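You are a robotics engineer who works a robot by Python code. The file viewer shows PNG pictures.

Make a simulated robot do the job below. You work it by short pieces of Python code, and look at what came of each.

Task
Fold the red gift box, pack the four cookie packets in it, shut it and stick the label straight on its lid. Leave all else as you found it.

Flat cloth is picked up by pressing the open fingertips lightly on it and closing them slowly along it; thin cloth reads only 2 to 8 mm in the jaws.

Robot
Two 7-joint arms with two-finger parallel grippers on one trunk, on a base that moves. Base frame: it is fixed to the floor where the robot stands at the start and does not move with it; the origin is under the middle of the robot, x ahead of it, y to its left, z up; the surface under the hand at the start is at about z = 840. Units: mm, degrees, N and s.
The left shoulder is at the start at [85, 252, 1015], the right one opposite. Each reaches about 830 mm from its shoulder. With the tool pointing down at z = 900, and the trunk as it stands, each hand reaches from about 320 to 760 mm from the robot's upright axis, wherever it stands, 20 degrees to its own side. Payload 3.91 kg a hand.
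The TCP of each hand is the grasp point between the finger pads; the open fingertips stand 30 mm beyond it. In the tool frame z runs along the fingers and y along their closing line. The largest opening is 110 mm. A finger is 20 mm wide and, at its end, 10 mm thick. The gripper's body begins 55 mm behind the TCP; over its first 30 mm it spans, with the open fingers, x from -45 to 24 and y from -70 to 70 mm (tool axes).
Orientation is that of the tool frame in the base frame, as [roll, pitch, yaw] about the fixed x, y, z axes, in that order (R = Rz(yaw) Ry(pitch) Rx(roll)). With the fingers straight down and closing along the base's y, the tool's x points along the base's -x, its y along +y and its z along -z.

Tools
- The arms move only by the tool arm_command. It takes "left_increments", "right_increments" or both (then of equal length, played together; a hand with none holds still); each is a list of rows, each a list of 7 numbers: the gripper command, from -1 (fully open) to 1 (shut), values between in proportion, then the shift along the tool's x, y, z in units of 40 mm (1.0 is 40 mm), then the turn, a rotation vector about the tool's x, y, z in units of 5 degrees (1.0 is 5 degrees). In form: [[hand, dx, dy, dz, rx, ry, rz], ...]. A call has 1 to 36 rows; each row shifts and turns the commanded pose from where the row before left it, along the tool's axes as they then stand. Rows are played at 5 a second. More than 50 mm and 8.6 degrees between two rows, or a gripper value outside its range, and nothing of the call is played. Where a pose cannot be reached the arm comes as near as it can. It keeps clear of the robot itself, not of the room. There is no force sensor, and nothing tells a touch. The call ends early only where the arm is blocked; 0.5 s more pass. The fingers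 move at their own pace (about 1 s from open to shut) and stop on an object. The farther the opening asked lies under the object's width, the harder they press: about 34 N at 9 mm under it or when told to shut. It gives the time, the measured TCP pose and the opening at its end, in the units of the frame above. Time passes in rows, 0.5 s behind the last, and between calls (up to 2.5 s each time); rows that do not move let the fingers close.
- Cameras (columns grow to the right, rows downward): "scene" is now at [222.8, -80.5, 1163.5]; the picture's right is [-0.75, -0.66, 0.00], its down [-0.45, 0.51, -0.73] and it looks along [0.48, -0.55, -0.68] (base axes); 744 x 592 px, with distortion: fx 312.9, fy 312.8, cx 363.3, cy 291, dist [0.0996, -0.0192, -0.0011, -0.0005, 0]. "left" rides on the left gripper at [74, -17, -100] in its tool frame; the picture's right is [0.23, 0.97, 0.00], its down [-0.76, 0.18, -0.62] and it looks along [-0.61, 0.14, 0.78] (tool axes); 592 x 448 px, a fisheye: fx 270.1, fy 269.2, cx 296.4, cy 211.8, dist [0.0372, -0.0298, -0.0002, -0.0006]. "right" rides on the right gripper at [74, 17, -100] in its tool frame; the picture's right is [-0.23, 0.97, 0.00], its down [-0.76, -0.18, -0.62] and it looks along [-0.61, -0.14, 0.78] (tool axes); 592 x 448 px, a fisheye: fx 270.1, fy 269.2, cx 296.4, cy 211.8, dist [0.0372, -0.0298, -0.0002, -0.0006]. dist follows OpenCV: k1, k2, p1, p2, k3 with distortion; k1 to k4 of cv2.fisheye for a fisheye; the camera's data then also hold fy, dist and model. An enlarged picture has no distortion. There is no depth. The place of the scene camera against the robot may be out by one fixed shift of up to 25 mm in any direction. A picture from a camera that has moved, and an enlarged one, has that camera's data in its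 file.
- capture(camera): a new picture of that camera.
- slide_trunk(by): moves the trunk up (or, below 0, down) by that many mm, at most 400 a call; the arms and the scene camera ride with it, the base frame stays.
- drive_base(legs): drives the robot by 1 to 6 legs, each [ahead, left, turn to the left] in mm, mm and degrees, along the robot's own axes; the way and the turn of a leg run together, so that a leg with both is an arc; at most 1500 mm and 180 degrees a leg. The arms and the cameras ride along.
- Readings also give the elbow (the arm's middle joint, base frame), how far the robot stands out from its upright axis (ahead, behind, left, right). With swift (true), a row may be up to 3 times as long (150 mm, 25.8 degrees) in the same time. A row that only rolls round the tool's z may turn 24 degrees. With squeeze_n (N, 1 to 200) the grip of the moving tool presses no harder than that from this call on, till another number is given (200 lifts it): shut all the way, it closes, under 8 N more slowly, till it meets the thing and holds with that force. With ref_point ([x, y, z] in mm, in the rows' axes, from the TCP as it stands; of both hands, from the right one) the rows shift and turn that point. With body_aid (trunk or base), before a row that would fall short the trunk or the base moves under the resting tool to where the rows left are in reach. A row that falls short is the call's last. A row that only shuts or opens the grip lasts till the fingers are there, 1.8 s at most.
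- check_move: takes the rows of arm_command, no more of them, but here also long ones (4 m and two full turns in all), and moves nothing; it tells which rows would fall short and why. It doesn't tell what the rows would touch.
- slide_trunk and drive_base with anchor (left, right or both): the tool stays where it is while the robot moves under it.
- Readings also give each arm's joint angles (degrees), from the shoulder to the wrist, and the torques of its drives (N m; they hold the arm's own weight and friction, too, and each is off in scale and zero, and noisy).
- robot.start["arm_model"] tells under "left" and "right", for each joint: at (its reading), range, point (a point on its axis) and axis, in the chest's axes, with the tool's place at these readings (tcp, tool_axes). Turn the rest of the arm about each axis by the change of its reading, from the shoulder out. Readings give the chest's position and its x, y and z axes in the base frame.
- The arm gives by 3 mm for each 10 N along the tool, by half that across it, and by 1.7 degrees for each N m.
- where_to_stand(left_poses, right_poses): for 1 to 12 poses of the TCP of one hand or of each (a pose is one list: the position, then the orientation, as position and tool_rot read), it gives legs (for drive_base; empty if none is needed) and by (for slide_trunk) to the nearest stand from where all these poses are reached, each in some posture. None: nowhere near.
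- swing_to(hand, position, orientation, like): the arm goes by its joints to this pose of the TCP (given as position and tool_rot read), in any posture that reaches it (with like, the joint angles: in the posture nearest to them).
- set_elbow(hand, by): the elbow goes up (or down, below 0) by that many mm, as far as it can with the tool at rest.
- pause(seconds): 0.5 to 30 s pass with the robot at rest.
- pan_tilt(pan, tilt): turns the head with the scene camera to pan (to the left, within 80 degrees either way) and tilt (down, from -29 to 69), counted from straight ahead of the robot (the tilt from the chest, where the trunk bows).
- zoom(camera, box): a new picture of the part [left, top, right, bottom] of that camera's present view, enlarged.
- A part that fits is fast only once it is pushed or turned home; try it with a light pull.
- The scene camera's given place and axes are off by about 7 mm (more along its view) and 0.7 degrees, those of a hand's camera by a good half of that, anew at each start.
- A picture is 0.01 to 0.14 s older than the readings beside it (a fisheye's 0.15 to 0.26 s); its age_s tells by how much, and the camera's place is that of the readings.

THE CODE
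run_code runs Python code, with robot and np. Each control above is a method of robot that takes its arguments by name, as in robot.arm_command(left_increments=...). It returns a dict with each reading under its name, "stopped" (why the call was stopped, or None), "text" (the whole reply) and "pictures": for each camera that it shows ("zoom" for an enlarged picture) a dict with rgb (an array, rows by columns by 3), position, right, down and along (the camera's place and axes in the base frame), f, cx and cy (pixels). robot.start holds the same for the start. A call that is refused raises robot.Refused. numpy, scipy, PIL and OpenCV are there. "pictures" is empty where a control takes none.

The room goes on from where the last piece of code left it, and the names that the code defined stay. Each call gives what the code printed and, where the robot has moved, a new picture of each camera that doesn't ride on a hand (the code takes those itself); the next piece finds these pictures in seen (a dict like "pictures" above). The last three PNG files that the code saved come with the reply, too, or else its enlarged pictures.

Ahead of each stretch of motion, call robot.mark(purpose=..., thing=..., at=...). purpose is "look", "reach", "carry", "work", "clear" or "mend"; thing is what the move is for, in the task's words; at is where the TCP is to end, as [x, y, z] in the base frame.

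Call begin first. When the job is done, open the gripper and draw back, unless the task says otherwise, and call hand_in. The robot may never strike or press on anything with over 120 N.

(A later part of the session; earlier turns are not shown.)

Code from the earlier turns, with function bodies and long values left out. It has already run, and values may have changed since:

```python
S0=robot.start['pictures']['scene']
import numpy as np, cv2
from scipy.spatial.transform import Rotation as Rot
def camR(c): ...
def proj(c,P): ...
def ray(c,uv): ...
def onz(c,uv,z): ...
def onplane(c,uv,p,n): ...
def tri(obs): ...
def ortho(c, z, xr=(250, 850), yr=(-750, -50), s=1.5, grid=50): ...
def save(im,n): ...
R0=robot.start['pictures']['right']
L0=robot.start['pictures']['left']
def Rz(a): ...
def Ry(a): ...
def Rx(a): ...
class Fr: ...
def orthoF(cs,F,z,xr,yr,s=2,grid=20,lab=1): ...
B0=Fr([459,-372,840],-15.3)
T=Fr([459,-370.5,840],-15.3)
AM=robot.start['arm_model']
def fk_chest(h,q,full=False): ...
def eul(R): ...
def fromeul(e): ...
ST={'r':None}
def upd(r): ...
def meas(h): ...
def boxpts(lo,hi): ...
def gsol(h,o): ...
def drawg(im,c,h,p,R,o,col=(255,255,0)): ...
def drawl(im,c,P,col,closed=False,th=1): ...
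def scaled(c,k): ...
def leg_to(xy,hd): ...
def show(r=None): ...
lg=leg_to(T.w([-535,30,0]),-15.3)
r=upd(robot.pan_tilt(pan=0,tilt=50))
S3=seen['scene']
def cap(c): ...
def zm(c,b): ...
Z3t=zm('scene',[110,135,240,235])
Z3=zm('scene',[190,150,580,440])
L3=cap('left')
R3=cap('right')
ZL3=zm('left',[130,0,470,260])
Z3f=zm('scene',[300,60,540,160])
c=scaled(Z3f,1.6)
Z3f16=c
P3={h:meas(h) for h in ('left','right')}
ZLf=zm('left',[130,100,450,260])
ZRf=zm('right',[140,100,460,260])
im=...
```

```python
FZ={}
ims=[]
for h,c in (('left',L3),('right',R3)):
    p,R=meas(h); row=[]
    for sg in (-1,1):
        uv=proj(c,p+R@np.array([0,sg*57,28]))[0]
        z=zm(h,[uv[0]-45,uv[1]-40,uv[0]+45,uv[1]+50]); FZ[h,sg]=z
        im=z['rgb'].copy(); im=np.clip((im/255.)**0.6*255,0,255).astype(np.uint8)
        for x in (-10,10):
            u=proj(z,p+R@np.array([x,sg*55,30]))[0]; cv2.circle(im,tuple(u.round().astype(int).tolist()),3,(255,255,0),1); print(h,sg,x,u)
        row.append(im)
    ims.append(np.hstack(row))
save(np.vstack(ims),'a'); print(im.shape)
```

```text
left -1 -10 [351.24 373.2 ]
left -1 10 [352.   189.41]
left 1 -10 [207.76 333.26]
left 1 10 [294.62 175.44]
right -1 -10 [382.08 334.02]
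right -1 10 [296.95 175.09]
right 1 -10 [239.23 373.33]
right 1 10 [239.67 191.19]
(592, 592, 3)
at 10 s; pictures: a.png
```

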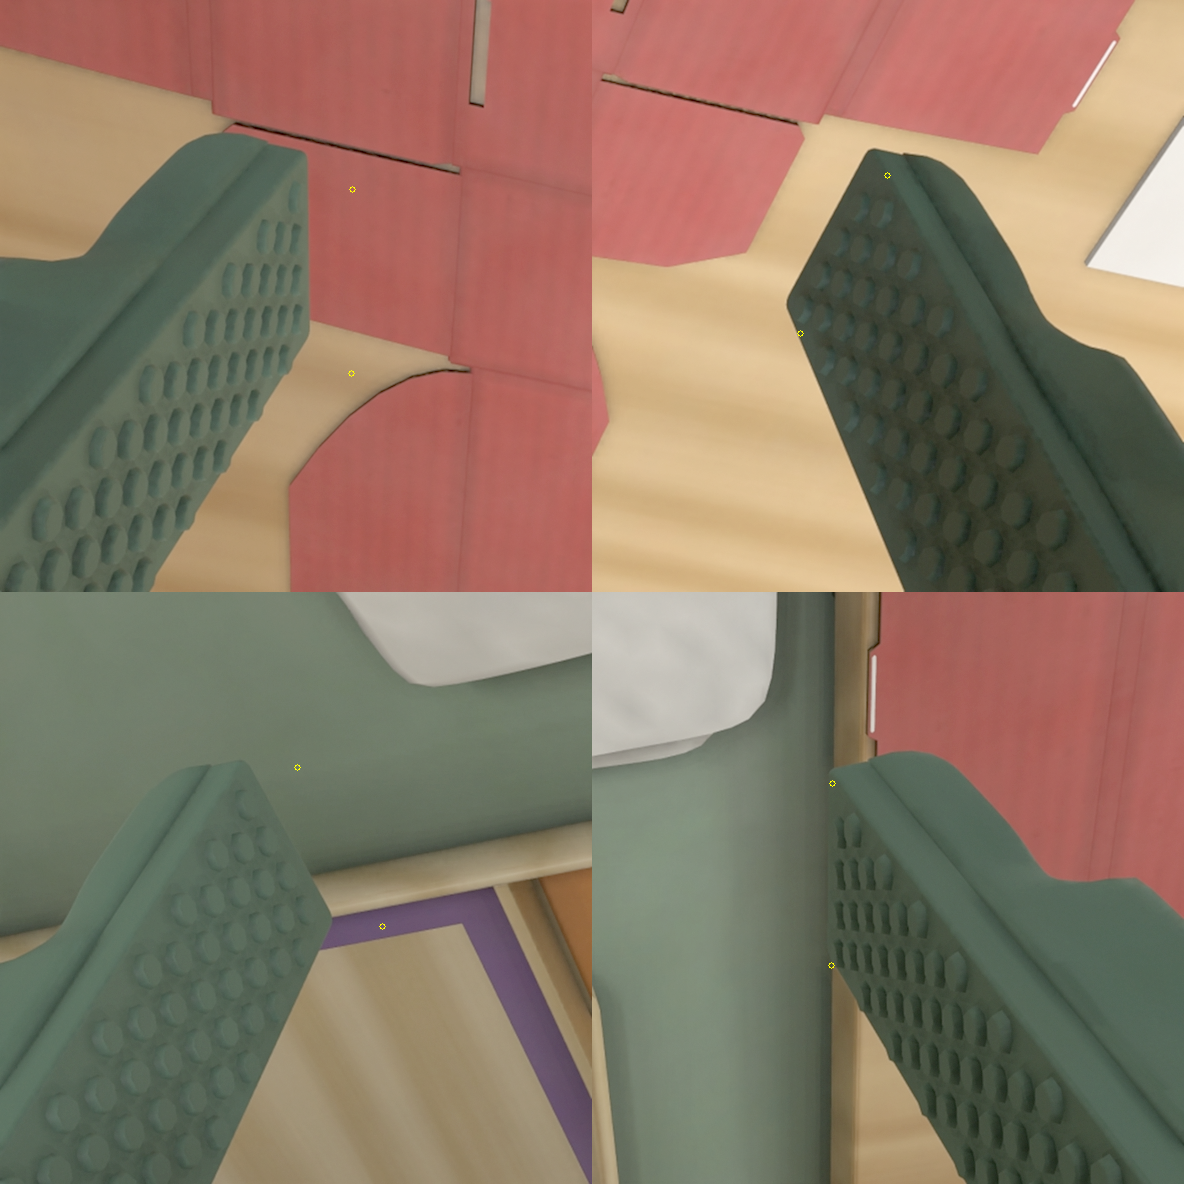

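```python
from scipy.optimize import least_squares
def op(F,x0,u,v): return F.w([x0-v/2,320-u/2,2])
feat=lambda d:{'sLr':(d[0],d[1]),'sLf':(-d[0],d[1]),'sRr':(d[0],-d[1]),'sRf':(-d[0],-d[1]),'iLr':(d[2],d[3]),'iLf':(-d[2],d[3]),'iRr':(d[2],-d[3]),'iRf':(-d[2],-d[3]),
  'dL':(d[4],d[5]),'dR':(d[4],-d[5]),'fL':(-d[6],d[7]),'fR':(-d[6],-d[7]),'lL':(d[8],d[9]),'lR':(d[8],-d[9])}
d0=[42,118,73,276,277,177,152,120,305,112]
F0=Fr([453,-370,840],-15.3)
OBS=[('left',L3,T,400,dict(sLr=(413.5,719.5),sLf=(412.5,886),sRr=(880,720.5),sRf=(879,887.5),iLr=(104,657),iLf=(100,947),iRf=(1193,952),iRr=(1196,660),dL=(302,254),dR=(998,254),fL=(404,1104),fR=(885,1108),lL=(428,196),lR=(873,197))),
('right',R0,B0,220,dict(sRr=(869,352.5),sRf=(869,520.5),sLf=(397.5,520.5),iRf=(1186,584),iLr=(82,292),iLf=(79,585),fL=(389,744),fR=(878,742))),
('left',L0,B0,400,dict(sLr=(409.5,720),sLf=(407.5,888),iLr=(97,658),iLf=(94,949),dR=(998,252))),
('scene',S0,F0,400,dict(sLr=(404.5,715.5),sLf=(404.5,885.5),sRr=(885,712.5),sRf=(885.5,883.5),iLr=(85,654),iLf=(84,951),iRf=(1211,947),iRr=(1211,646),dL=(286,239),dR=(1006,231),fL=(397,1110),fR=(892,1110),lL=(414,180),lR=(875,175))),
('scene',S3,T,400,dict(sLr=(401.5,724.5),sLf=(401.5,894),sRr=(877,722),sRf=(877,892.5),iLr=(84,664),iLf=(85,960),iRf=(1198,955),iRr=(1199,656),dL=(283,248),dR=(998,241),fL=(395,1118),fR=(884,1117),lL=(411,186),lR=(868,181)))]
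RAYS=[]
for n,c,F,x0,dd in OBS:
    for k,(u,v) in dd.items():
        d=op(F,x0,u,v)-c['position']; RAYS.append((n,c,k,(d/np.linalg.norm(d))@camR(c)))
FO=[('left',FZ['left',-1],'left',10,-1,(307,151)),('left',FZ['left',-1],'left',-10,-1,(310,334)),('left',FZ['left',1],'left',10,1,(280,148)),('left',FZ['left',1],'left',-10,1,(194,304)),
('right',FZ['right',-1],'right',10,-1,(245,167)),('right',FZ['right',-1],'right',-10,-1,(333,329)),('right',FZ['right',1],'right',10,1,(237,178)),('right',FZ['right',1],'right',-10,1,(240,366)),
('scene',Z3f16,'left',10,1,(216,617)),('scene',Z3f16,'left',10,-1,(934,610)),('scene',Z3f16,'left',-10,-1,(905,556))]
CI={'left':0,'right':6,'scene':12}
def cpose(n,c,x):
    R=camR(c); k=x[CI[n]:CI[n]+6]; o=np.array(c['position'])+R@k[:3]
    if n=='scene': o=o+x[18:21]
    return o,R@Rot.from_rotvec(np.radians(k[3:])).as_matrix()
def resid(x):
    F=Fr(x[21:24],x[24]); f=feat(x[25:35]); out=[]
    for n,c,k,d in RAYS:
        o,R=cpose(n,c,x); v=(F.w([*f[k],0])-o)@R; out+=list((v/np.linalg.norm(v)-d)/0.0015)
    for n,c,h,xx,sg,uv in FO:
        o,R=cpose(n,c,x); p,Rt=P3[h]; v=(p+Rt@np.array([xx,sg*(55+x[35]),30+x[36]])-o)@R
        out+=list((v/np.linalg.norm(v)-ray(c,uv)[0]@camR(c))/(0.003 if n!='scene' else 0.002))
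    sg=[3,3,3,.4,.4,.4]*2+[5,5,7,.6,.6,.6,10,10,10]
    return np.r_[out,x[:21]/sg,x[35]/1.5,x[36]/1.]
x0=np.r_[np.zeros(21),459,-371,842,-15.3,d0,0,0]
sol=least_squares(resid,x0); CAL=sol.x; x=CAL
cov=np.linalg.inv(sol.jac.T@sol.jac); sd=np.sqrt(np.diag(cov))
print('rms',np.sqrt(np.mean(sol.fun**2)));print(x[:6],x[6:12],x[12:18],x[18:21]);print('pose',x[21:25],sd[21:25]);print('dims',x[25:35],sd[25:35]);print(x[35:])
def fix(n,c):
    o,R=cpose(n,c,CAL); d=dict(c); d['position']=o; d['right'],d['down'],d['along']=R.T; return d
def cap(n): return fix(n,robot.capture(camera=n)['pictures'][n])
def zm(n,b): return fix(n,robot.zoom(camera=n,box=[float(v) for v in b])['pictures']['zoom'])
B=Fr([x[21],x[22],x[23]-2.5],x[24])
save(orthoF([fix('scene',S3),fix('scene',Z3)],B,2.5,(-180,400),(-320,320),s=2,lab=2),'a')
```

```text
rms 0.35179958486996027
[ 1.3   2.18  0.22 -0.44  0.54 -0.25] [ 2.82  0.21  2.71 -0.06 -0.07 -0.18] [-0.15  1.26  0.44 -0.12 -0.49  0.11] [12.35 -6.45 -4.24]
pose [ 462.4  -368.42  842.7   -15.1 ] [0.96 0.42 1.21 0.07]
dims [ 41.77 116.93  73.11 273.9  277.02 175.38 151.76 120.59 306.26 112.27] [0.2  0.21 0.24 0.36 0.87 0.55 0.34 0.28 1.03 0.49]
[ 1.26 -0.13]
at 10 s; pictures: a.png
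```

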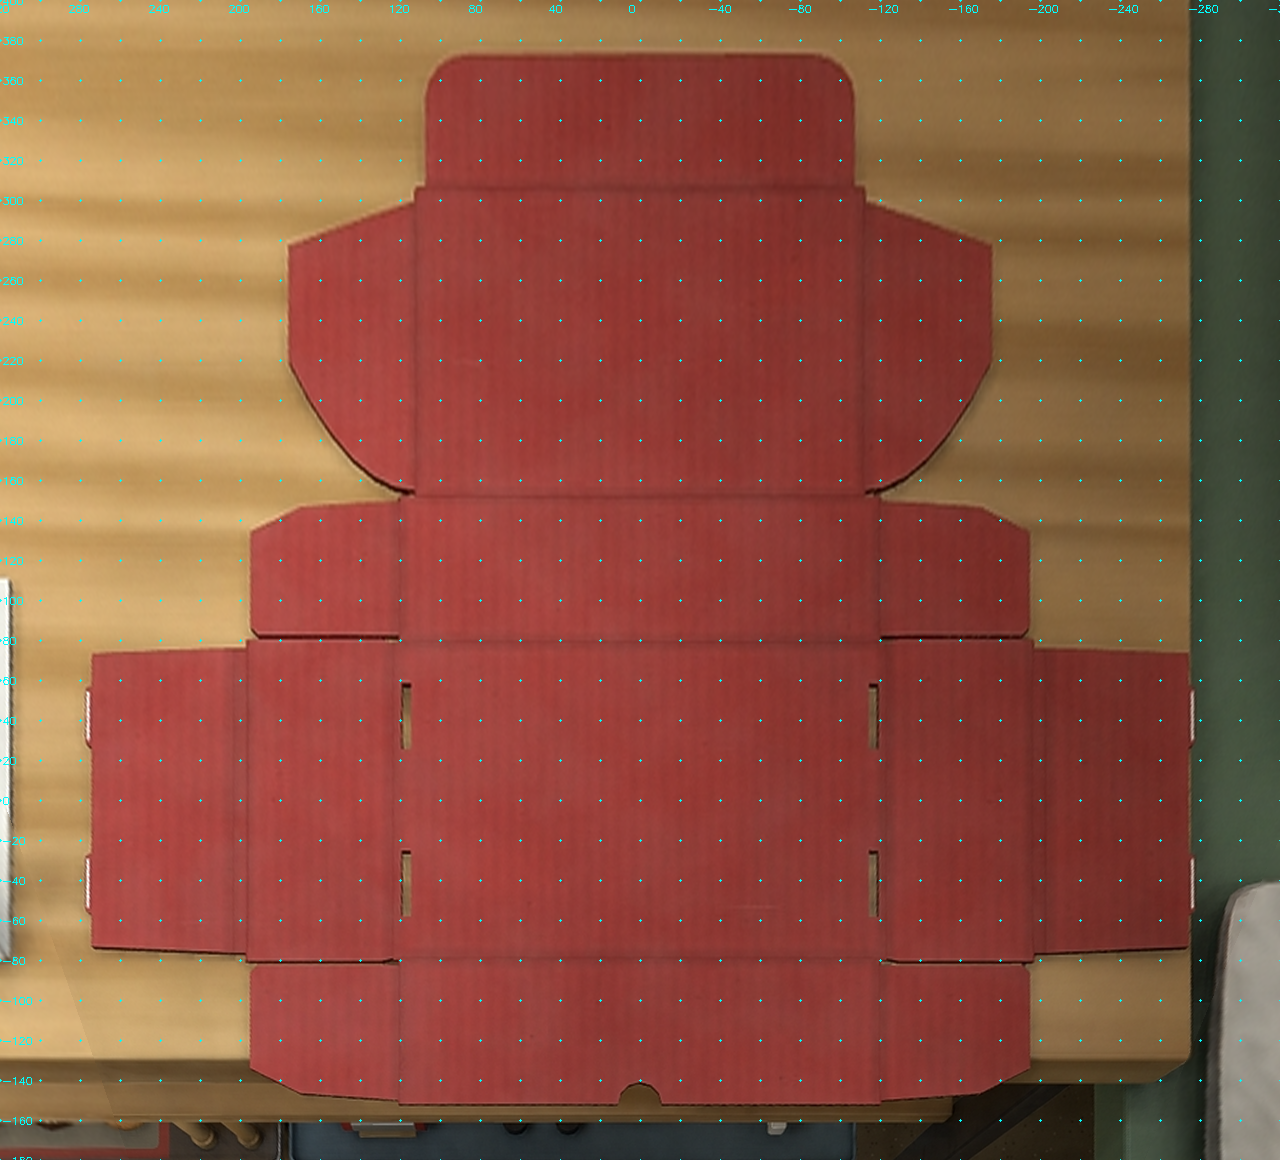

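```python
B=Fr([462.4,-368.4,840.6],-15.1); T=Fr(B.o,B.a)
def mir(P): return [(x,-y) for x,y in P]
ear=[(82,120),(82,191),(85,194.5),(134,194.5),(146.5,169),(150,120)]
dust=[(154,112),(156,122),(163,135),(176,149),(195,162),(219,175.5),(277,175.5),(299,112)]
PAN={'base':([(-79,-123),(79,-123),(79,123),(-79,123)],None,None,None),
 'front':([(-79,-120),(-152,-120),(-152,120),(-79,120)],'base',(-79,0),(0,1,0)),
 'back':([(79,-120),(152,-120),(152,120),(79,120)],'base',(79,0),(0,-1,0)),
 'lid':([(152,-112),(306.5,-112),(306.5,112),(152,112)],'back',(152,0),(0,-1,0)),
 'tuck':([(306.5,-107),(356,-107),(368,-102),(373,-90),(373,90),(368,102),(356,107),(306.5,107)],'lid',(306.5,0),(0,-1,0))}
for s,n in ((1,'L'),(-1,'R')):
    m=(lambda P:P) if s>0 else mir; ax=(s,0,0)
    PAN['eb'+n]=(m(ear),'back',(0,120*s),ax); PAN['ef'+n]=(m([(-x,y) for x,y in ear]),'front',(0,120*s),ax)
    PAN['dust'+n]=(m(dust),'lid',(0,112*s),ax)
    PAN['side'+n]=(m([(-80,123),(80,123),(80,196.5),(-80,196.5)]),'base',(0,123*s),ax)
    PAN['sp'+n]=(m([(-76.5,196.5),(76.5,196.5),(76.5,203),(-76.5,203)]),'side'+n,(0,196.5*s),ax)
    PAN['in'+n]=(m([(-76.5,203),(76.5,203),(73,274),(-73,274)]),'sp'+n,(0,203*s),ax)
def ptf(k,A):
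    poly,par,hp,ax=PAN[k]
    if par is None:
        t=A.get('tilt',0); Rm=Ry(-t); c=np.array([A.get('edge',0),0,0.]); return Rm,c-Rm@c
    R,t=ptf(par,A); h=np.array([*hp,1.]); Rh=Rot.from_rotvec(np.array(ax)*np.radians(A.get(k,0))).as_matrix()
    return R@Rh, t+R@(h-Rh@h)
def pp(k,A,P,z=1.):
    R,t=ptf(k,A); P=np.atleast_2d(np.array(P,float)); return np.c_[P[:,:2],np.full(len(P),z)]@R.T+t
def drawbox(c,A,F=None,ks=None,col=(0,255,255),im=None):
    F=F or B; im=c['rgb'].copy() if im is None else im
    for k in (ks or PAN): drawl(im,c,F.w(pp(k,A,PAN[k][0])),col,True)
    return im
from matplotlib.path import Path as MPath
```

```text
Traceback (most recent call last):
  File "code17", line 30, in <module>
    from matplotlib.path import Path as MPath
ModuleNotFoundError: No module named 'matplotlib'
at 10 s; pictures: none, as the robot has not moved
```

```python
def polysamp(poly,step=5):
    P=np.array(poly,np.float32); out=[]
    for a,b in zip(P,np.roll(P,-1,0)): out+=list(np.linspace(a,b,max(2,int(np.linalg.norm(b-a)/2.5)),endpoint=False))
    for x in np.arange(P[:,0].min(),P[:,0].max(),step):
        for y in np.arange(P[:,1].min(),P[:,1].max(),step):
            if cv2.pointPolygonTest(P,(float(x),float(y)),False)>0: out.append((x,y))
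    return np.array(out)
SAMP={k:polysamp(v[0]) for k,v in PAN.items()}
def gsol(h,o):
    s=-1 if h=='left' else 1
    return {'f+':([-10,o/2,3],[10,o/2+10,30]),'f-':([-10,-o/2-10,3],[10,-o/2,30]),
     'F+':([-11,o/2,-55],[11,o/2+16,3]),'F-':([-11,-o/2-16,-55],[11,-o/2,3]),
     'body':([-45,-max(60,o/2+17),-85],[24,max(60,o/2+17),-55]),'hous':([-45,-62,-118],[30,62,-85]),
     'wrist':([-42,-42,-235],[42,42,-118]),'cam':([52,s*17-24,-140],[98,s*17+24,-85])}
def sdist(h,p,R,o,P):
    L=(P-p)@R; out={}
    for k,(lo,hi) in gsol(h,o).items():
        lo=np.array(lo);hi=np.array(hi); q=np.maximum(lo-L,L-hi)
        out[k]=float((np.linalg.norm(np.maximum(q,0),axis=1)+np.minimum(q.max(1),0)).min())
    return out
def gpts(h,p,R,o):
    out=[]
    for k,(lo,hi) in gsol(h,o).items():
        g=np.meshgrid(*[np.linspace(a,b,max(2,int((b-a)/10)+1)) for a,b in zip(lo,hi)]); out.append(np.c_[g[0].ravel(),g[1].ravel(),g[2].ravel()])
    return np.vstack(out)@R.T+p
CARD=np.array([[-87+150*t,v,262*t] for t in np.linspace(0,1,40) for v in np.arange(312,750,8)]+[[u,v,2] for u in range(-87,112,8) for v in range(312,750,12)],float)
def clear(h,pose,A,F=None,other=None,thr=12,skip=()):
    F=F or B; p,R,o=pose; out=[]
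    for k in PAN:
        if k in skip: continue
        d=sdist(h,p,R,o,F.w(pp(k,A,SAMP[k]))); 
        g={'tip':min(d['f+'],d['f-']),'fing':min(d['F+'],d['F-']),**{q:d[q] for q in ('body','hous','wrist','cam')}}
        out+=[f'{k}/{q}:{v:.0f}' for q,v in g.items() if v<thr]
    d=min(sdist(h,p,R,o,T.w(CARD)).values())
    if d<40: out.append(f'CARD:{d:.0f}')
    G=T.l(gpts(h,p,R,o)); on=(G[:,0]>-131)|(G[:,1]<-275)
    if on.any() and G[on,2].min()<thr: out.append(f'TABLE:{G[on,2].min():.0f}')
    if other is not None:
        oh='left' if h=='right' else 'right'; d=sdist(h,p,R,o,gpts(oh,*other)); k=min(d,key=d.get)
        if d[k]<40: out.append(f'HAND/{k}:{d[k]:.0f}')
    return out
def tool(d,y):
    z=np.array(d,float); z/=np.linalg.norm(z); y=np.array(y,float); y=y-z*(y@z); y/=np.linalg.norm(y); return np.c_[np.cross(y,z),y,z]
DOWN=tool((0,0,-1),(0,1,0))
def ps(P,Rl,o,ref=(0,0,30),F=None):
    F=F or B; R=F.R@Rl; return (F.w(P)-R@np.array(ref,float),R,float(o))
def tip(pose,ref=(0,0,30),F=None): return (F or B).l(pose[0]+pose[1]@np.array(ref,float))
CMD={h:(*meas(h),110.) for h in ('left','right')}
def ang(Ra,Rb): return np.degrees(Rot.from_matrix(Ra.T@Rb).magnitude())
def lerp(a,b,t,ref=(0,0,30)):
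    ref=np.array(ref,float); R=a[1]@Rot.from_rotvec(Rot.from_matrix(a[1].T@b[1]).as_rotvec()*t).as_matrix()
    return ((1-t)*(a[0]+a[1]@ref)+t*(b[0]+b[1]@ref)-R@ref,R,(1-t)*a[2]+t*b[2])
def seg(a,b,mm=40,deg=7.5,n=None,ref=(0,0,30)):
    n=n or max(1,int(np.ceil(max(np.linalg.norm(a[0]-b[0])/mm,ang(a[1],b[1])/deg)-1e-6)))
    return [lerp(a,b,(i+1)/n,ref) for i in range(n)]
def path(a,wps,mm=40,deg=7.5,n=None,rnd=0.3):
    # polyline through the waypoints with rounded corners, sampled evenly
    W=[a]+list(wps); D=[W[0]]
    for i in range(1,len(W)-1):
        u=lerp(W[i],W[i-1],rnd); v=lerp(W[i],W[i+1],rnd); D+=seg(D[-1],u,n=12)
        D+=[lerp(lerp(u,W[i],t),lerp(W[i],v,t),t) for t in np.linspace(0,1,13)[1:]]
    D+=seg(D[-1],W[-1],n=12)
    s=np.r_[0,np.cumsum([max(np.linalg.norm(x[0]-y[0])/mm,ang(x[1],y[1])/deg,1e-6) for x,y in zip(D[:-1],D[1:])])]
    n=max(n or 0,int(np.ceil(s[-1]-1e-6)),1); out=[]
    for t in np.linspace(0,s[-1],n+1)[1:]:
        i=min(np.searchsorted(s,t),len(s)-1); out.append(lerp(D[i-1],D[i],(t-s[i-1])/(s[i]-s[i-1])))
    return out
def rows(a,tr):
    out=[]
    for b in tr:
        out.append([float(np.clip(1-2*b[2]/110,-1,1))]+(a[1].T@(b[0]-a[0])/40).tolist()+(np.degrees(Rot.from_matrix(a[1].T@b[1]).as_rotvec())/5).tolist()); a=b
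    return out
def pad(left,right):
    n=max(len(left or []),len(right or [])); return {h:list(t)+[t[-1]]*(n-len(t)) for h,t in (('left',left),('right',right)) if t},n
def chk(left=None,right=None):
    tr,n=pad(left,right); k=int(np.ceil(n/36)); idx=list(range(n-1,-1,-k))[::-1]
    r=robot.check_move(**{h+'_increments':rows(CMD[h],[t[i] for i in idx]) for h,t in tr.items()}); print(n,'rows:',r['text']); return r
def go(left=None,right=None,quiet=False,**kw):
    tr,n=pad(left,right)
    for i in range(0,n,36):
        r=upd(robot.arm_command(**{h+'_increments':rows(CMD[h],t[i:i+36]) for h,t in tr.items()},**kw))
        for h,t in tr.items(): CMD[h]=t[i:i+36][-1]
        if r['stopped']: print('STOPPED',r['text']); raise RuntimeError('stopped')
    if not quiet: rep()
    return r
def rep():
    r=ST['r']
    for h in ('left','right'):
        p,R=meas(h); print(h,'tip',tip((p,R)),'err',(p-CMD[h][0])@B.R,'rot err %.1f'%ang(R,CMD[h][1]),'open',r[h+'_opening'],'q',np.round(r[h+'_joint angles']).tolist(),'elbow',T.l(r[h+'_elbow']).round())
R45=Ry(-45)@DOWN; print(R45[:,2])
UP=(-10,0,30)
def fpose(phi,r=58,Y=-85,off=1.5):
    a=np.radians(phi); return ps([-79-r*np.cos(a)-off*np.sin(a),Y,1+r*np.sin(a)-off*np.cos(a)],R45,0,UP)
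Lh=ps([15,55,2],DOWN,44)
for phi in (0,30,60,90,110,130): print(phi,clear('right',fpose(phi),{'front':max(phi,15) if phi<45 else phi},other=Lh),clear('left',Lh,{'front':phi}))
tl=path(CMD['left'],[ps([15,55,90],DOWN,44),ps([15,55,12],DOWN,44)])
tr=path(CMD['right'],[ps([-200,-150,150],R45,0,UP),ps([-185,-85,-22],R45,0,UP)],n=len(tl))
tl=path(CMD['left'],[ps([15,55,90],DOWN,44),ps([15,55,12],DOWN,44)],n=len(tr))
for a,b in zip(tl,tr): print(tip(b),clear('right',b,{},other=a))
chk(tl,tr+[fpose(-20,61)]+[fpose(p) for p in range(0,131,15)])
```

```text
[ 0.71  0.   -0.71]
0 ['front/tip:6', 'front/fing:6'] ['base/tip:1', 'TABLE:2']
30 ['front/tip:-2'] ['base/tip:1', 'TABLE:2']
60 ['front/tip:1'] ['base/tip:1', 'TABLE:2']
90 ['front/tip:1'] ['base/tip:1', 'TABLE:2']
110 ['front/tip:1'] ['base/tip:1', 'TABLE:2']
130 ['front/tip:2', 'HAND/body:39'] ['base/tip:1', 'TABLE:2']
[-168.15 -407.67  305.99] []
[-172.89 -376.29  286.13] []
[-177.61 -345.    266.33] []
[-182.33 -313.8   246.58] []
[-187.03 -282.67  226.88] []
[-191.72 -251.61  207.23] []
[-196.3  -220.78  187.33] []
[-200.17 -191.23  165.48] []
[-202.88 -163.9   140.68] []
[-203.63 -140.75  111.56] []
[-201.34 -125.18   77.25] []
[-198.25 -111.79   41.81] []
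[-195.16  -98.39    6.37] []
[-192.07  -85.    -29.07] []
24 rows: right hand would fall short: row 5, 6, 7, 8, 9, 10, 11, 12, 13, 14 (row 5: joint 4 at its end (1 is at the shoulder); short by 12.0 mm and 2.0 degrees; another posture of the arm reaches the last pose; with body_aid the robot looks for a place from which the rows are in reach)
at 10 s; pictures: scene
```

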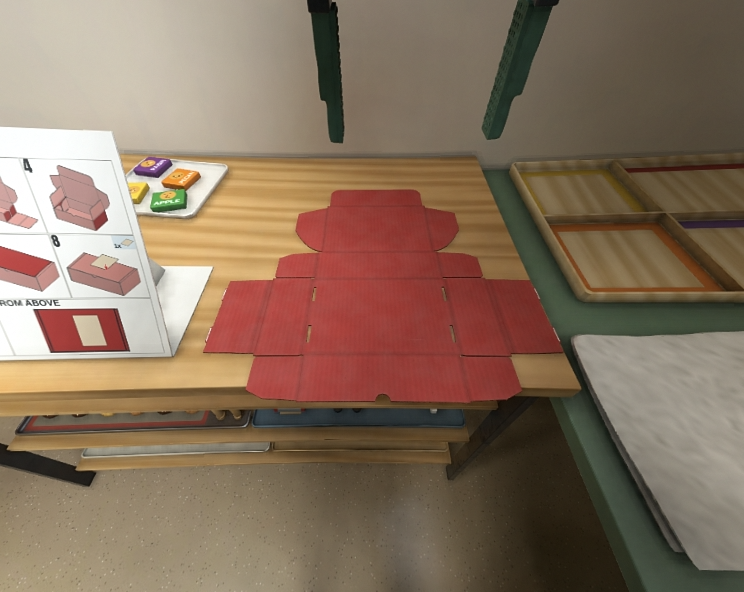

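```python
def ik(h,p,R,q0,chest=None,w=None):
    r=ST['r']; C=np.array(r['chest axes']).T; c=np.array(r['chest position']); rg=np.array(AM[h]['range'])
    def f(q):
        P,RR=fk_chest(h,q); return np.r_[C@P+c-p,np.degrees(Rot.from_matrix((C@RR).T@R).as_rotvec())*3,(q-q0)*0.02]
    s=least_squares(f,np.clip(q0,rg[:,0]+.01,rg[:,1]-.01),bounds=(rg[:,0],rg[:,1])); return s.x,np.linalg.norm(s.fun[:6])
def shw(h,pose):
    r=ST['r']; C=np.array(r['chest axes']).T; c=np.array(r['chest position']); s=C@np.array(AM[h]['point'][1])+c
    return np.linalg.norm(pose[0]-pose[1][:,2]*190-s)
print('shoulder',T.l(np.array(ST['r']['chest axes']).T@np.array(AM['right']['point'][1])+ST['r']['chest position']))
R20=Ry(-22)@DOWN
tr=path(CMD['right'],[ps([-130,-170,140],R20,0,UP),ps([-166,-85,25],R45,0,UP),ps([-160,-85,-22],R45,0,UP)])
tl=path(CMD['left'],[ps([15,55,90],DOWN,44),ps([15,55,12],DOWN,44)],n=len(tr))
for a,b in zip(tl,tr): print(tip(b),clear('right',b,{},other=a),round(shw('right',b)))
chk(tl,tr+[fpose(-20,61)]+[fpose(p) for p in range(0,131,15)]);
```

```text
shoulder [-476.69 -225.95  301.92]
[-160.62 -408.17  304.08] [] 420
[-157.84 -377.22  282.27] [] 390
[-155.07 -346.3   260.48] [] 362
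[-152.3  -315.41  238.72] [] 336
[-149.54 -284.55  216.97] [] 313
[-146.77 -253.71  195.24] [] 293
[-144.47 -223.19  173.13] [] 277
[-143.5  -193.62  149.92] [] 262
[-144.8  -165.87  125.03] [] 249
[-150.3  -142.28   97.66] [] 234
[-158.45 -121.77   69.11] [] 225
[-166.41 -101.57   40.43] [] 229
[-171.53  -85.59    8.49] [] 247
[-167.07  -85.    -29.07] [] 273
24 rows: right hand would fall short: row 9, 10, 11, 12, 13, 14 (row 9: joint 4 at its end (1 is at the shoulder); short by 17.0 mm and 2.0 degrees; another posture of the arm reaches the last pose; with body_aid the robot looks for a place from which the rows are in reach)
at 10 s; pictures: scene
```

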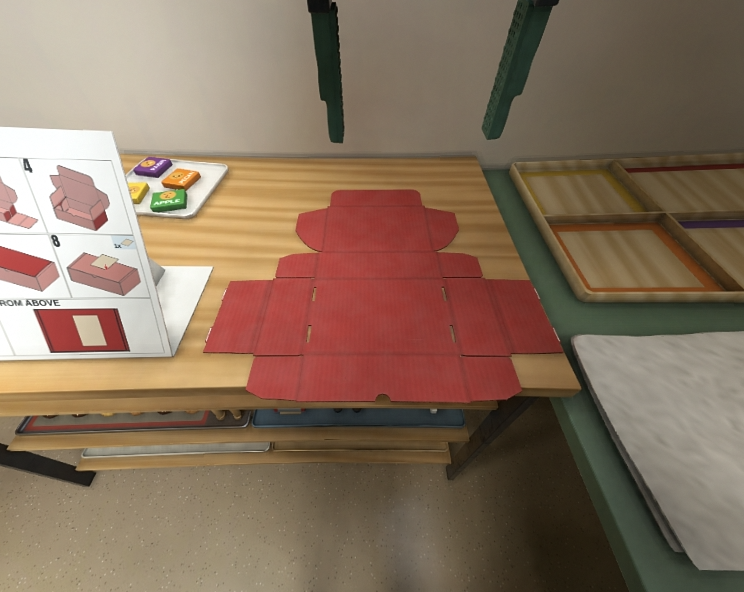

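```python
R35=Ry(-35)@DOWN
def fpose(phi,r=58,Y=-80,off=1.5):
    a=np.radians(phi); return ps([-79-r*np.cos(a)-off*np.sin(a),Y,1+r*np.sin(a)-off*np.cos(a)],R35,0,UP)
tr=path(CMD['right'],[ps([-115,-170,140],Ry(-12)@DOWN,0,UP),ps([-163,-80,25],Ry(-27)@DOWN,0,UP),ps([-160,-80,-10],Ry(-32)@DOWN,0,UP)])
tl=path(CMD['left'],[ps([15,55,90],DOWN,44),ps([15,55,12],DOWN,44)],n=len(tr))
for a,b in zip(tl,tr): print(tip(b),clear('right',b,{},other=a),round(shw('right',b)))
r=chk(tl,tr+[fpose(-25,64)]+[fpose(p) for p in range(0,131,15)]); print(r.keys())
if 'short' not in r['text']:
    robot.mark(purpose='reach',thing='red gift box: base and front wall',at=tr[-1][0].tolist())
    go(tl,tr)
    Lc=cap('left'); Rc=cap('right'); save(np.hstack([drawbox(Lc,{}),drawbox(Rc,{})]),'a')
```

```text
[-159.03 -408.72  304.66] [] 425
[-154.67 -378.32  283.42] [] 401
[-150.31 -347.91  262.18] [] 379
[-145.95 -317.52  240.96] [] 360
[-141.59 -287.14  219.73] [] 343
[-137.23 -256.76  198.52] [] 330
[-133.36 -226.55  177.  ] [] 320
[-131.31 -197.05  154.4 ] [] 311
[-132.17 -168.92  130.3 ] [] 302
[-138.41 -144.14  104.09] [] 289
[-149.37 -123.05   76.65] [] 273
[-160.33 -102.1    49.2 ] [] 265
[-169.79  -83.2    20.  ] [] 265
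[-168.48  -80.    -15.3 ] [] 274
24 rows: right hand would fall short: row 13, 14 (row 13: joint 1, 2, 4 at its end (1 is at the shoulder); short by 12.0 mm and 1.0 degrees; another posture of the arm reaches the last pose; with body_aid the robot looks for a place from which the rows are in reach)
dict_keys(['stopped', 'text', 'right hand would fall short', 'pictures'])
at 10 s; pictures: scene
```

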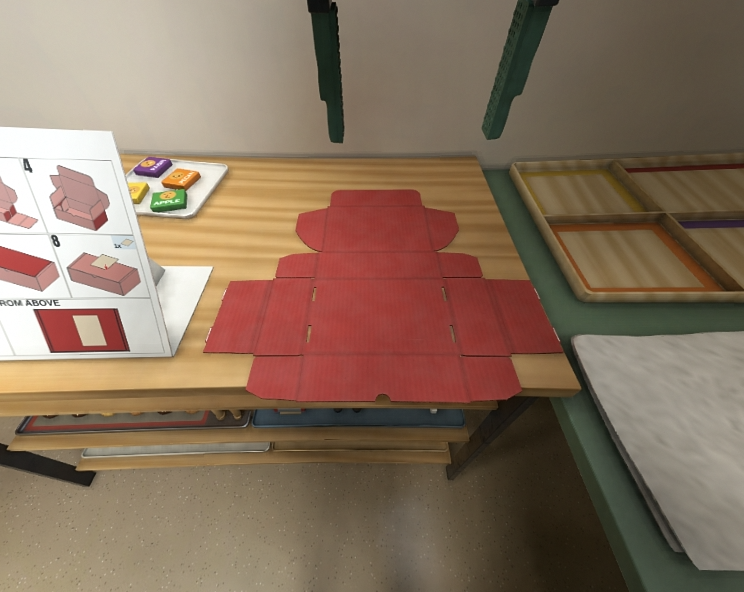

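```python
robot.mark(purpose='reach',thing='red gift box: base and front wall',at=tr[-1][0].tolist())
r=upd(robot.slide_trunk(by=80)); show(); print(r['chest position'],r['trunk travel left (down, up)'])
def rebase(hs=('left','right')):
    for h in hs: CMD[h]=(*meas(h),CMD[h][2])
rebase()
print('shoulder',T.l(np.array(ST['r']['chest axes']).T@np.array(AM['right']['point'][1])+ST['r']['chest position']))
tr=path(CMD['right'],[ps([-120,-170,140],Ry(-12)@DOWN,0,UP),ps([-163,-80,25],Ry(-30)@DOWN,0,UP),ps([-160,-80,-10],R35,0,UP)])
tl=path(CMD['left'],[ps([15,55,90],DOWN,44),ps([15,55,12],DOWN,44)],n=len(tr))
for a,b in zip(tl,tr): print(tip(b),clear('right',b,{},other=a),round(shw('right',b)))
r=chk(tl,tr+[fpose(-25,64)]+[fpose(p) for p in range(0,131,15)])
if 'short' not in r['text']:
    go(tl,tr)
    Lc=cap('left'); Rc=cap('right'); save(np.hstack([drawbox(Lc,{}),drawbox(Rc,{})]),'a')
```

```text
t 11.7 stopped None robot [-48.8, -203.3, -15.1]
left [405.2, -369.2, 1268.5] [180.0, -0.3, 165.1] open 110.1 q [122.2, -3.2, -74.0, 58.2, -81.7, 111.8, -114.3] tq [19.27, 3.07, 2.96, -0.69, 0.19, -0.2, -0.27]
right [192.4, -750.2, 1275.5] [180.0, -0.1, 164.9] open 110.2 q [6.7, 122.3, 20.8, 96.4, 123.5, -96.7, 16.6] tq [10.87, 14.77, 5.12, -3.68, 0.23, -0.22, 0.01]
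[-43.5, -204.8, 1237.1] [-485.0, 29.0]
shoulder [-511.59 -225.82  391.52]
[-158.1  -411.9   378.05] [] 446
[-154.94 -384.86  351.2 ] [] 422
[-151.77 -357.82  324.37] [] 401
[-148.61 -330.79  297.54] [] 381
[-145.44 -303.77  270.71] [] 365
[-142.28 -276.76  243.89] [] 353
[-139.13 -249.75  217.08] [] 344
[-136.52 -222.88  190.11] [] 338
[-135.25 -196.35  162.78] [] 334
[-136.09 -170.5   135.  ] [] 331
[-141.04 -146.28  106.72] [] 326
[-150.92 -124.57   78.39] [] 318
[-160.93 -103.05   50.13] [] 318
[-169.58  -83.55   20.24] [] 327
[-168.19  -80.    -15.74] [] 346
25 rows: right hand would fall short: row 13, 14, 15, 16 (row 13: joint 1, 2 at its end (1 is at the shoulder); short by 25.0 mm and 3.0 degrees; another posture of the arm reaches the last pose; with body_aid the robot looks for a place from which the rows are in reach)
at 12 s; pictures: scene
```

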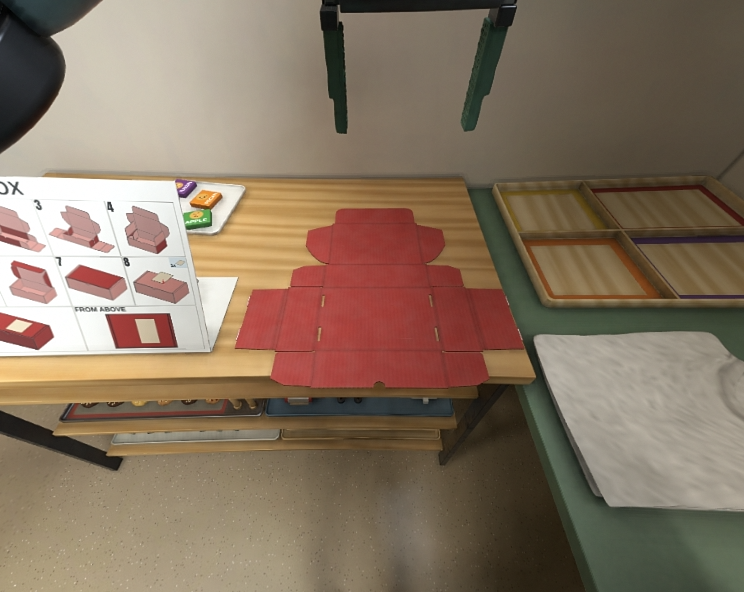

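```python
def elbow(h,q):
    r=ST['r']; C=np.array(r['chest axes']).T; c=np.array(r['chest position']); return C@fk_chest(h,q,True)[2][3]+c
def postures(h,pose,N=40,seed=0):
    rg=np.array(AM[h]['range']); rs=np.random.RandomState(seed); out=[]
    for i in range(N):
        q,e=ik(h,pose[0],pose[1],rs.uniform(rg[:,0]*.8,rg[:,1]*.8))
        if e<2: out.append((np.minimum(q-rg[:,0],rg[:,1]-q).min(),q))
    out.sort(key=lambda t:-t[0]); return out
pre=ps([-135,-140,130],Ry(-15)@DOWN,110,UP)
for m,q in postures('right',pre)[:14]: print(round(m),q.round(),T.l(elbow('right',q)).round())
print()
for m,q in postures('right',fpose(-20,61))[:10]: print(round(m),q.round(),T.l(elbow('right',q)).round())
```

```text
14 [ 102.   45.  -98.  130. -112.   83.  -93.] [-257. -441.  377.]
14 [  88.   45.  -83.  130. -116.   92.  -97.] [-265. -442.  325.]
14 [  77.   43.  -70.  130. -120.  100. -101.] [-275. -434.  281.]
14 [ 96.  46. -92. 130.  66. -87.  85.] [-260. -443.  356.]
14 [  77.   43.  -70.  130.   60. -100.   79.] [-275. -434.  280.]
12 [  72.   42.  -65.  130. -122.  103. -103.] [-279. -428.  262.]
11 [  71.   42.  -64.  130.   57. -104.   76.] [-281. -426.  256.]
8 [  67.   40.  -59.  130.   56. -107.   74.] [-286. -420.  240.]
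0 [-66. 137.  69. 130.  70. -74.  90.] [-251. -433.  425.]
0 [  58.   35.  -48.  130.   49. -115.   67.] [-299. -396.  198.]
0 [  58.   35.  -48.  130.   49. -115.   67.] [-299. -396.  198.]
0 [  58.   35.  -48.  130.   49. -115.   67.] [-299. -396.  198.]
0 [  58.   35.  -48.  130.   49. -115.   67.] [-299. -396.  198.]
0 [-46. 147.  46. 130.  75. -55.  97.] [-248. -389.  516.]

23 [ 67.  33. -98. 121.  13. -86.  96.] [-281. -384.  208.]
23 [ 53.  33. -82. 121.   8. -88.  83.] [-325. -384.  164.]
23 [ 19.  17. -44. 121. -10. -87.  47.] [-464. -305.   70.]
23 [ 39.  30. -67. 121.   1. -89.  70.] [-376. -368.  121.]
23 [ 10.   7. -33. 121. -16. -84.  32.] [-511. -248.   58.]
23 [ 20.  19. -46. 121.  -9. -88.  49.] [-457. -312.   73.]
23 [ 15.  13. -39. 121. -13. -86.  40.] [-486. -281.   63.]
23 [  8.   4. -31. 121. -17. -83.  29.] [-520. -233.   58.]
23 [ 29.  25. -56. 121.  -4. -89.  60.] [-416. -346.   95.]
23 [ 20.  18. -46. 121.  -9. -88.  48.] [-459. -311.   73.]
at 12 s; pictures: none, as the robot has not moved
```

```python
def fkw(h,q):
    r=ST['r']; C=np.array(r['chest axes']).T; c=np.array(r['chest position']); P,RR=fk_chest(h,q); return C@P+c,C@RR
pre=ps([-125,-140,120],Ry(-15)@DOWN,110,UP)
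q1,e=ik('right',pre[0],pre[1],np.array([84,45,-78,128,63,-94,82.])); q0=np.array(ST['r']['right_joint angles']); print(q1,e)
zs=[]
for t in np.linspace(0,1,9):
    q=q0+(q1-q0)*t; P,RR=fkw('right',q); print(tip((P,RR)).round(),T.l(elbow('right',q)).round(),clear('right',(P,RR,110),{},other=CMD['left'])); zs.append(tip((P,RR))[2])
if min(zs)>80:
    r=upd(robot.swing_to(hand='right',position=pre[0].tolist(),orientation=eul(pre[1]).tolist(),like=q1.tolist())); CMD['right']=pre; rep(); print(r['stopped'])
    tr=path(CMD['right'],[ps([-163,-80,25],Ry(-30)@DOWN,0,UP),ps([-160,-80,-10],R35,0,UP)])
    tl=path(CMD['left'],[ps([15,55,90],DOWN,44),ps([15,55,12],DOWN,44)],mm=46)
    tr=path(CMD['right'],[ps([-163,-80,25],Ry(-30)@DOWN,0,UP),ps([-160,-80,-10],R35,0,UP)],n=len(tl))
    for a,b in zip(tl,tr): print(tip(b),clear('right',b,{},other=a),round(shw('right',b)))
    r=chk(tl,tr+[fpose(-25,64)]+[fpose(p) for p in range(0,131,15)])
    if 'short' not in r['text']:
        go(tl,tr)
        Lc=cap('left'); Rc=cap('right'); save(np.hstack([drawbox(Lc,{}),drawbox(Rc,{})]),'a')
```

```text
[ 83.68  44.53 -79.15 127.64  61.26 -93.29  79.86] 0.000423542766317444
[-162. -438.  404.] [-459. -501.  573.] []
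[-187. -486.  346.] [-486. -531.  524.] []
[-201. -498.  279.] [-497. -551.  468.] []
[-200. -477.  213.] [-488. -559.  411.] []
[-187. -429.  160.] [-462. -555.  360.] []
[-167. -363.  125.] [-421. -540.  320.] []
[-148. -287.  109.] [-371. -514.  297.] []
[-136. -210.  108.] [-318. -480.  293.] []
[-135. -140.  117.] [-268. -438.  306.] []
left tip [-57.27 -15.52 401.1 ] err [-2.31  0.1   3.2 ] rot err 0.4 open 110.1 q [122.0, -3.0, -74.0, 58.0, -82.0, 112.0, -114.0] elbow [-201.  229.  502.]
right tip [-134.53 -140.11  117.01] err [ 0.18  0.01 -0.39] rot err 0.3 open 110.2 q [84.0, 44.0, -79.0, 127.0, 62.0, -94.0, 80.0] elbow [-265. -434.  305.]
None
[-139.97 -131.38  103.42] [] 331
[-145.28 -122.78   89.45] [] 326
[-150.58 -114.19   75.51] [] 322
[-155.87 -105.61   61.58] [] 321
[-161.14  -97.05   47.66] [] 321
[-166.09  -88.88   33.44] [] 324
[-169.99  -81.95   18.32] [] 328
[-169.86  -80.      1.44] ['front/tip:11'] 337
[-168.19  -80.    -15.74] [] 347
19 rows: every row is in reach
left tip [15.27 53.71 14.5 ] err [ 0.01 -1.23  2.5 ] rot err 0.6 open 43.7 q [91.0, 4.0, -98.0, 56.0, -96.0, 75.0, -127.0] elbow [-188.  275.  312.]
right tip [-169.96  -80.56  -15.61] err [-1.85 -0.67  0.06] rot err 0.3 open 0.0 q [67.0, 34.0, -100.0, 126.0, 12.0, -90.0, 99.0] elbow [-281. -383.  210.]
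at 18 s; pictures: scene, a.png
```

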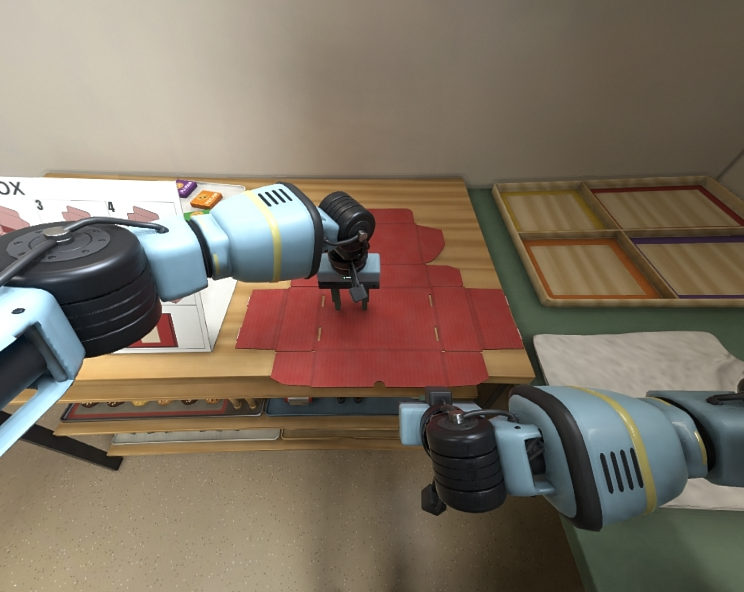

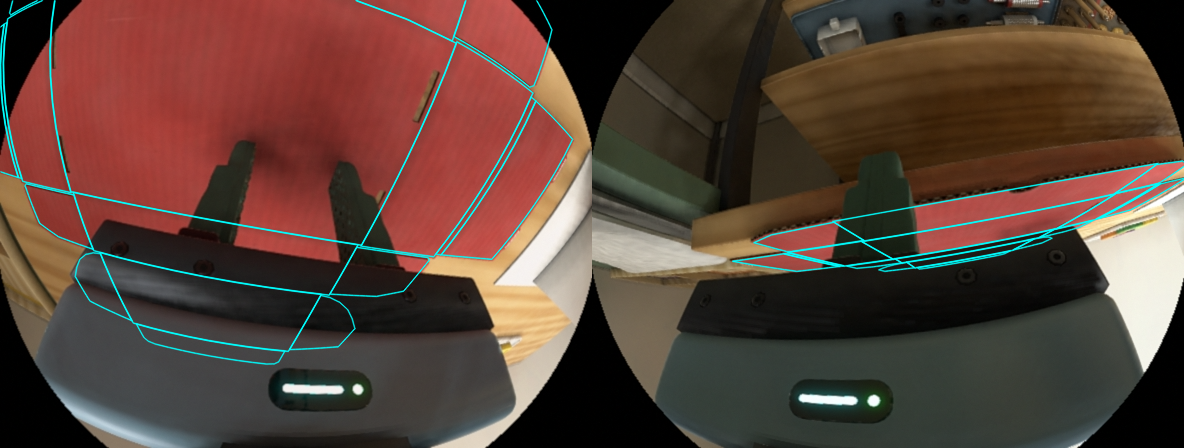

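```python
r=upd(robot.pause(seconds=0.5)) if False else None
z=zm('right',[120,130,420,300]); im=drawbox(z,{},ks=['front','efR']); drawl(im,z,B.w([[-129,-275,0],[-129,200,0]]),(255,255,0)); 
z2=zm('left',[330,20,500,190]); im2=drawbox(z2,{},ks=['base','sideL']); save(np.hstack([im,im2]),'a')
```

```text
at 18 s; pictures: a.png
```

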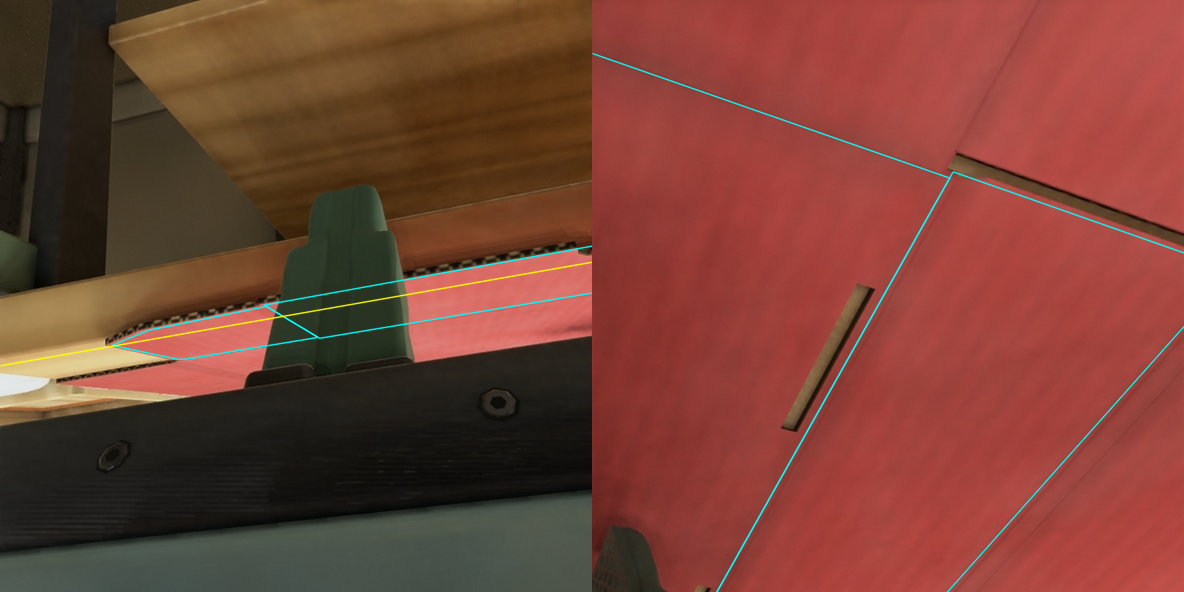

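```python
rebase()
robot.mark(purpose='reach',thing='red gift box: hold the base',at=ps([15,55,-2.5],DOWN,44)[0].tolist())
tl=seg(CMD['left'],ps([15,55,3],DOWN,44),n=2); tl+=seg(tl[-1],ps([15,55,-2.5],DOWN,44),n=3)
tr=path(CMD['right'],[ps([-152,-80,-24],R35,0,UP),ps([-137,-80,-27],R35,0,UP)],n=5)
go(tl,tr); print(ST['r']['left_joint torques'],ST['r']['chest position'])
```

```text
left tip [14.77 55.05  1.7 ] err [-0.23  0.05  4.2 ] rot err 0.1 open 43.7 q [90.0, 4.0, -98.0, 53.0, -96.0, 75.0, -128.0] elbow [-190.  267.  307.]
right tip [-144.77  -79.16  -34.27] err [ 0.42  0.87 -1.54] rot err 0.1 open 0.0 q [67.0, 33.0, -99.0, 120.0, 13.0, -85.0, 97.0] elbow [-280. -382.  211.]
[16.71, -0.32, 0.65, -0.73, 0.24, -0.46, -0.35] [-44.9, -203.8, 1237.1]
at 19 s; pictures: scene
```

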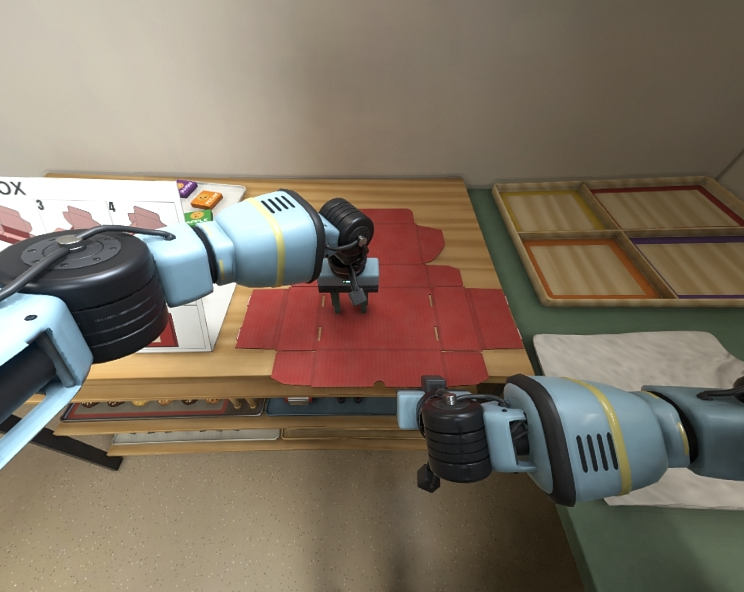

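```python
robot.mark(purpose='work',thing='red gift box: fold up the front wall',at=fpose(102)[0].tolist())
tr=[ps([-137,-80,-15],R35,0,UP)]+[fpose(p) for p in np.linspace(-5,102,13)]
go(right=tr)
def look(n='scene',box=None,A=None,ks=None,name='a',F=None):
    c=zm(n,box) if box else cap(n)
    save(drawbox(c,A,F,ks) if A is not None else c['rgb'],name); return c
c=look('scene',[230,190,540,430],{'front':102},['front','efL','efR','base'])
c2=look('right',None,{'front':102},['front','efL','efR'],'b')
```

```text
left tip [15.95 55.26  2.4 ] err [0.95 0.26 4.9 ] rot err 0.2 open 43.7 q [90.0, 4.0, -98.0, 54.0, -96.0, 75.0, -128.0] elbow [-188.  269.  306.]
right tip [-76.59 -80.34  50.61] err [ 0.18 -0.26 -1.58] rot err 0.4 open 0.0 q [77.0, 33.0, -90.0, 118.0, 28.0, -86.0, 88.0] elbow [-248. -384.  258.]
at 22 s; pictures: scene, a.png, b.png
```

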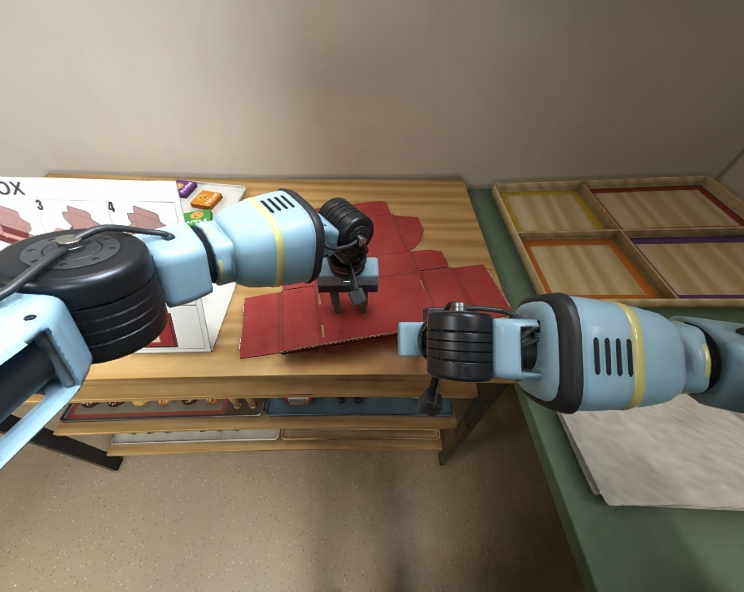

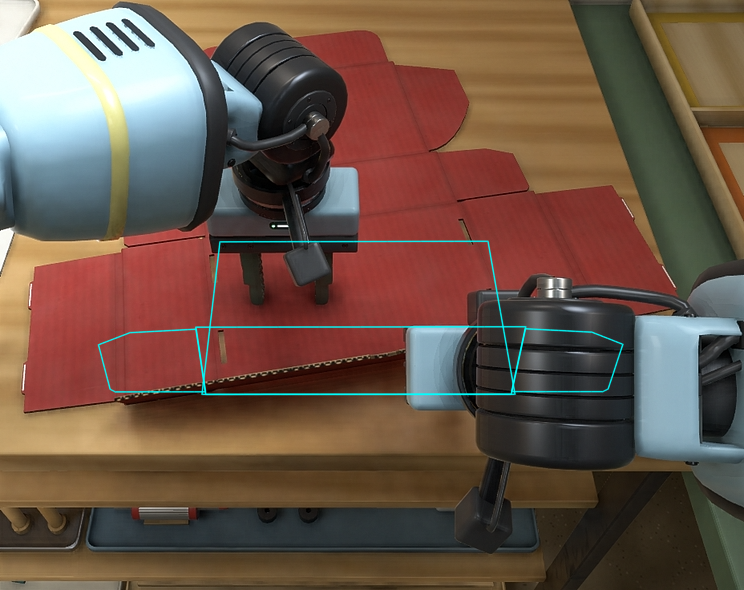

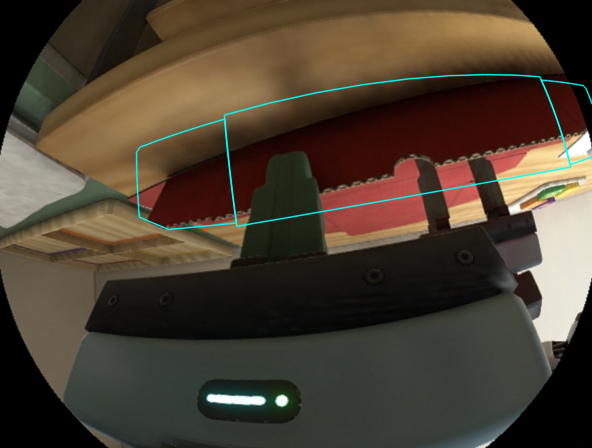

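```python
def fit(obs,A,free,F=None,pose=True,z=2.):
    F=F or B
    def un(x):
        a=dict(A); a.update(zip(free,x[3:])); return (Fr([x[0],x[1],F.o[2]],x[2]) if pose else F),a
    def f(x):
        G,a=un(x); out=[]
        for ob in obs:
            c,k,P,uv=ob[:4]; zz=ob[4] if len(ob)>4 else z
            if isinstance(P[0],(tuple,list)):
                W=G.w(pp(k,a,P,zz)); d=ray(c,uv)[0]; n=np.cross(d,W[1]-W[0]); out.append((W[0]-c['position'])@n/np.linalg.norm(n))
            else:
                v=G.w(pp(k,a,P,zz))[0]-c['position']; d=ray(c,uv)[0]; out+=list(v-d*(v@d))
        return np.r_[out,(x-x0)*0.003]
    x0=np.r_[F.o[:2],F.a,[A.get(k,0) for k in free]]; s=least_squares(f,x0); G,a=un(s.x)
    print('fit: T pos',T.l(G.o),'yaw %.1f'%(G.a-T.a),{k:round(float(v),1) for k,v in a.items()},'rms %.2f'%np.sqrt(np.mean(s.fun**2)),'max %.1f'%abs(s.fun).max()); return G,a
obs=[(c,'inL',(73,274),(35,266)),(c,'inL',(-73,274),(24,412)),(c,'inR',(73,-274),(612,185)),(c,'dustR',(277,-175.5),(455,69)),(c,'front',((-152,120),(-152,-120)),(300,368),1),(c,'efL',(-146.5,169),(142,393),1)]
B1,A=fit(obs,{'front':70},['front'])
save(drawbox(c,A,B1),'a'); save(drawbox(c2,A,B1,['front','efL','efR']),'b'); print(ST['r']['right_joint torques'],ST['r']['left_joint torques'])
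print('L tip in box',tip(meas('left'),F=B1),'R',tip(meas('right'),UP,F=B1))
```

```text
fit: T pos [26.87  3.98  0.  ] yaw 10.3 {'front': 62.7} rms 0.91 max 3.0
[18.42, -2.13, 6.21, 3.35, -1.19, 0.61, 0.0] [16.14, -0.07, 1.07, 0.52, 0.45, -0.36, -0.35]
L tip in box [-1.58 52.41  2.4 ] R [-108.76  -65.92   56.28]
at 22 s; pictures: a.png, b.png
```

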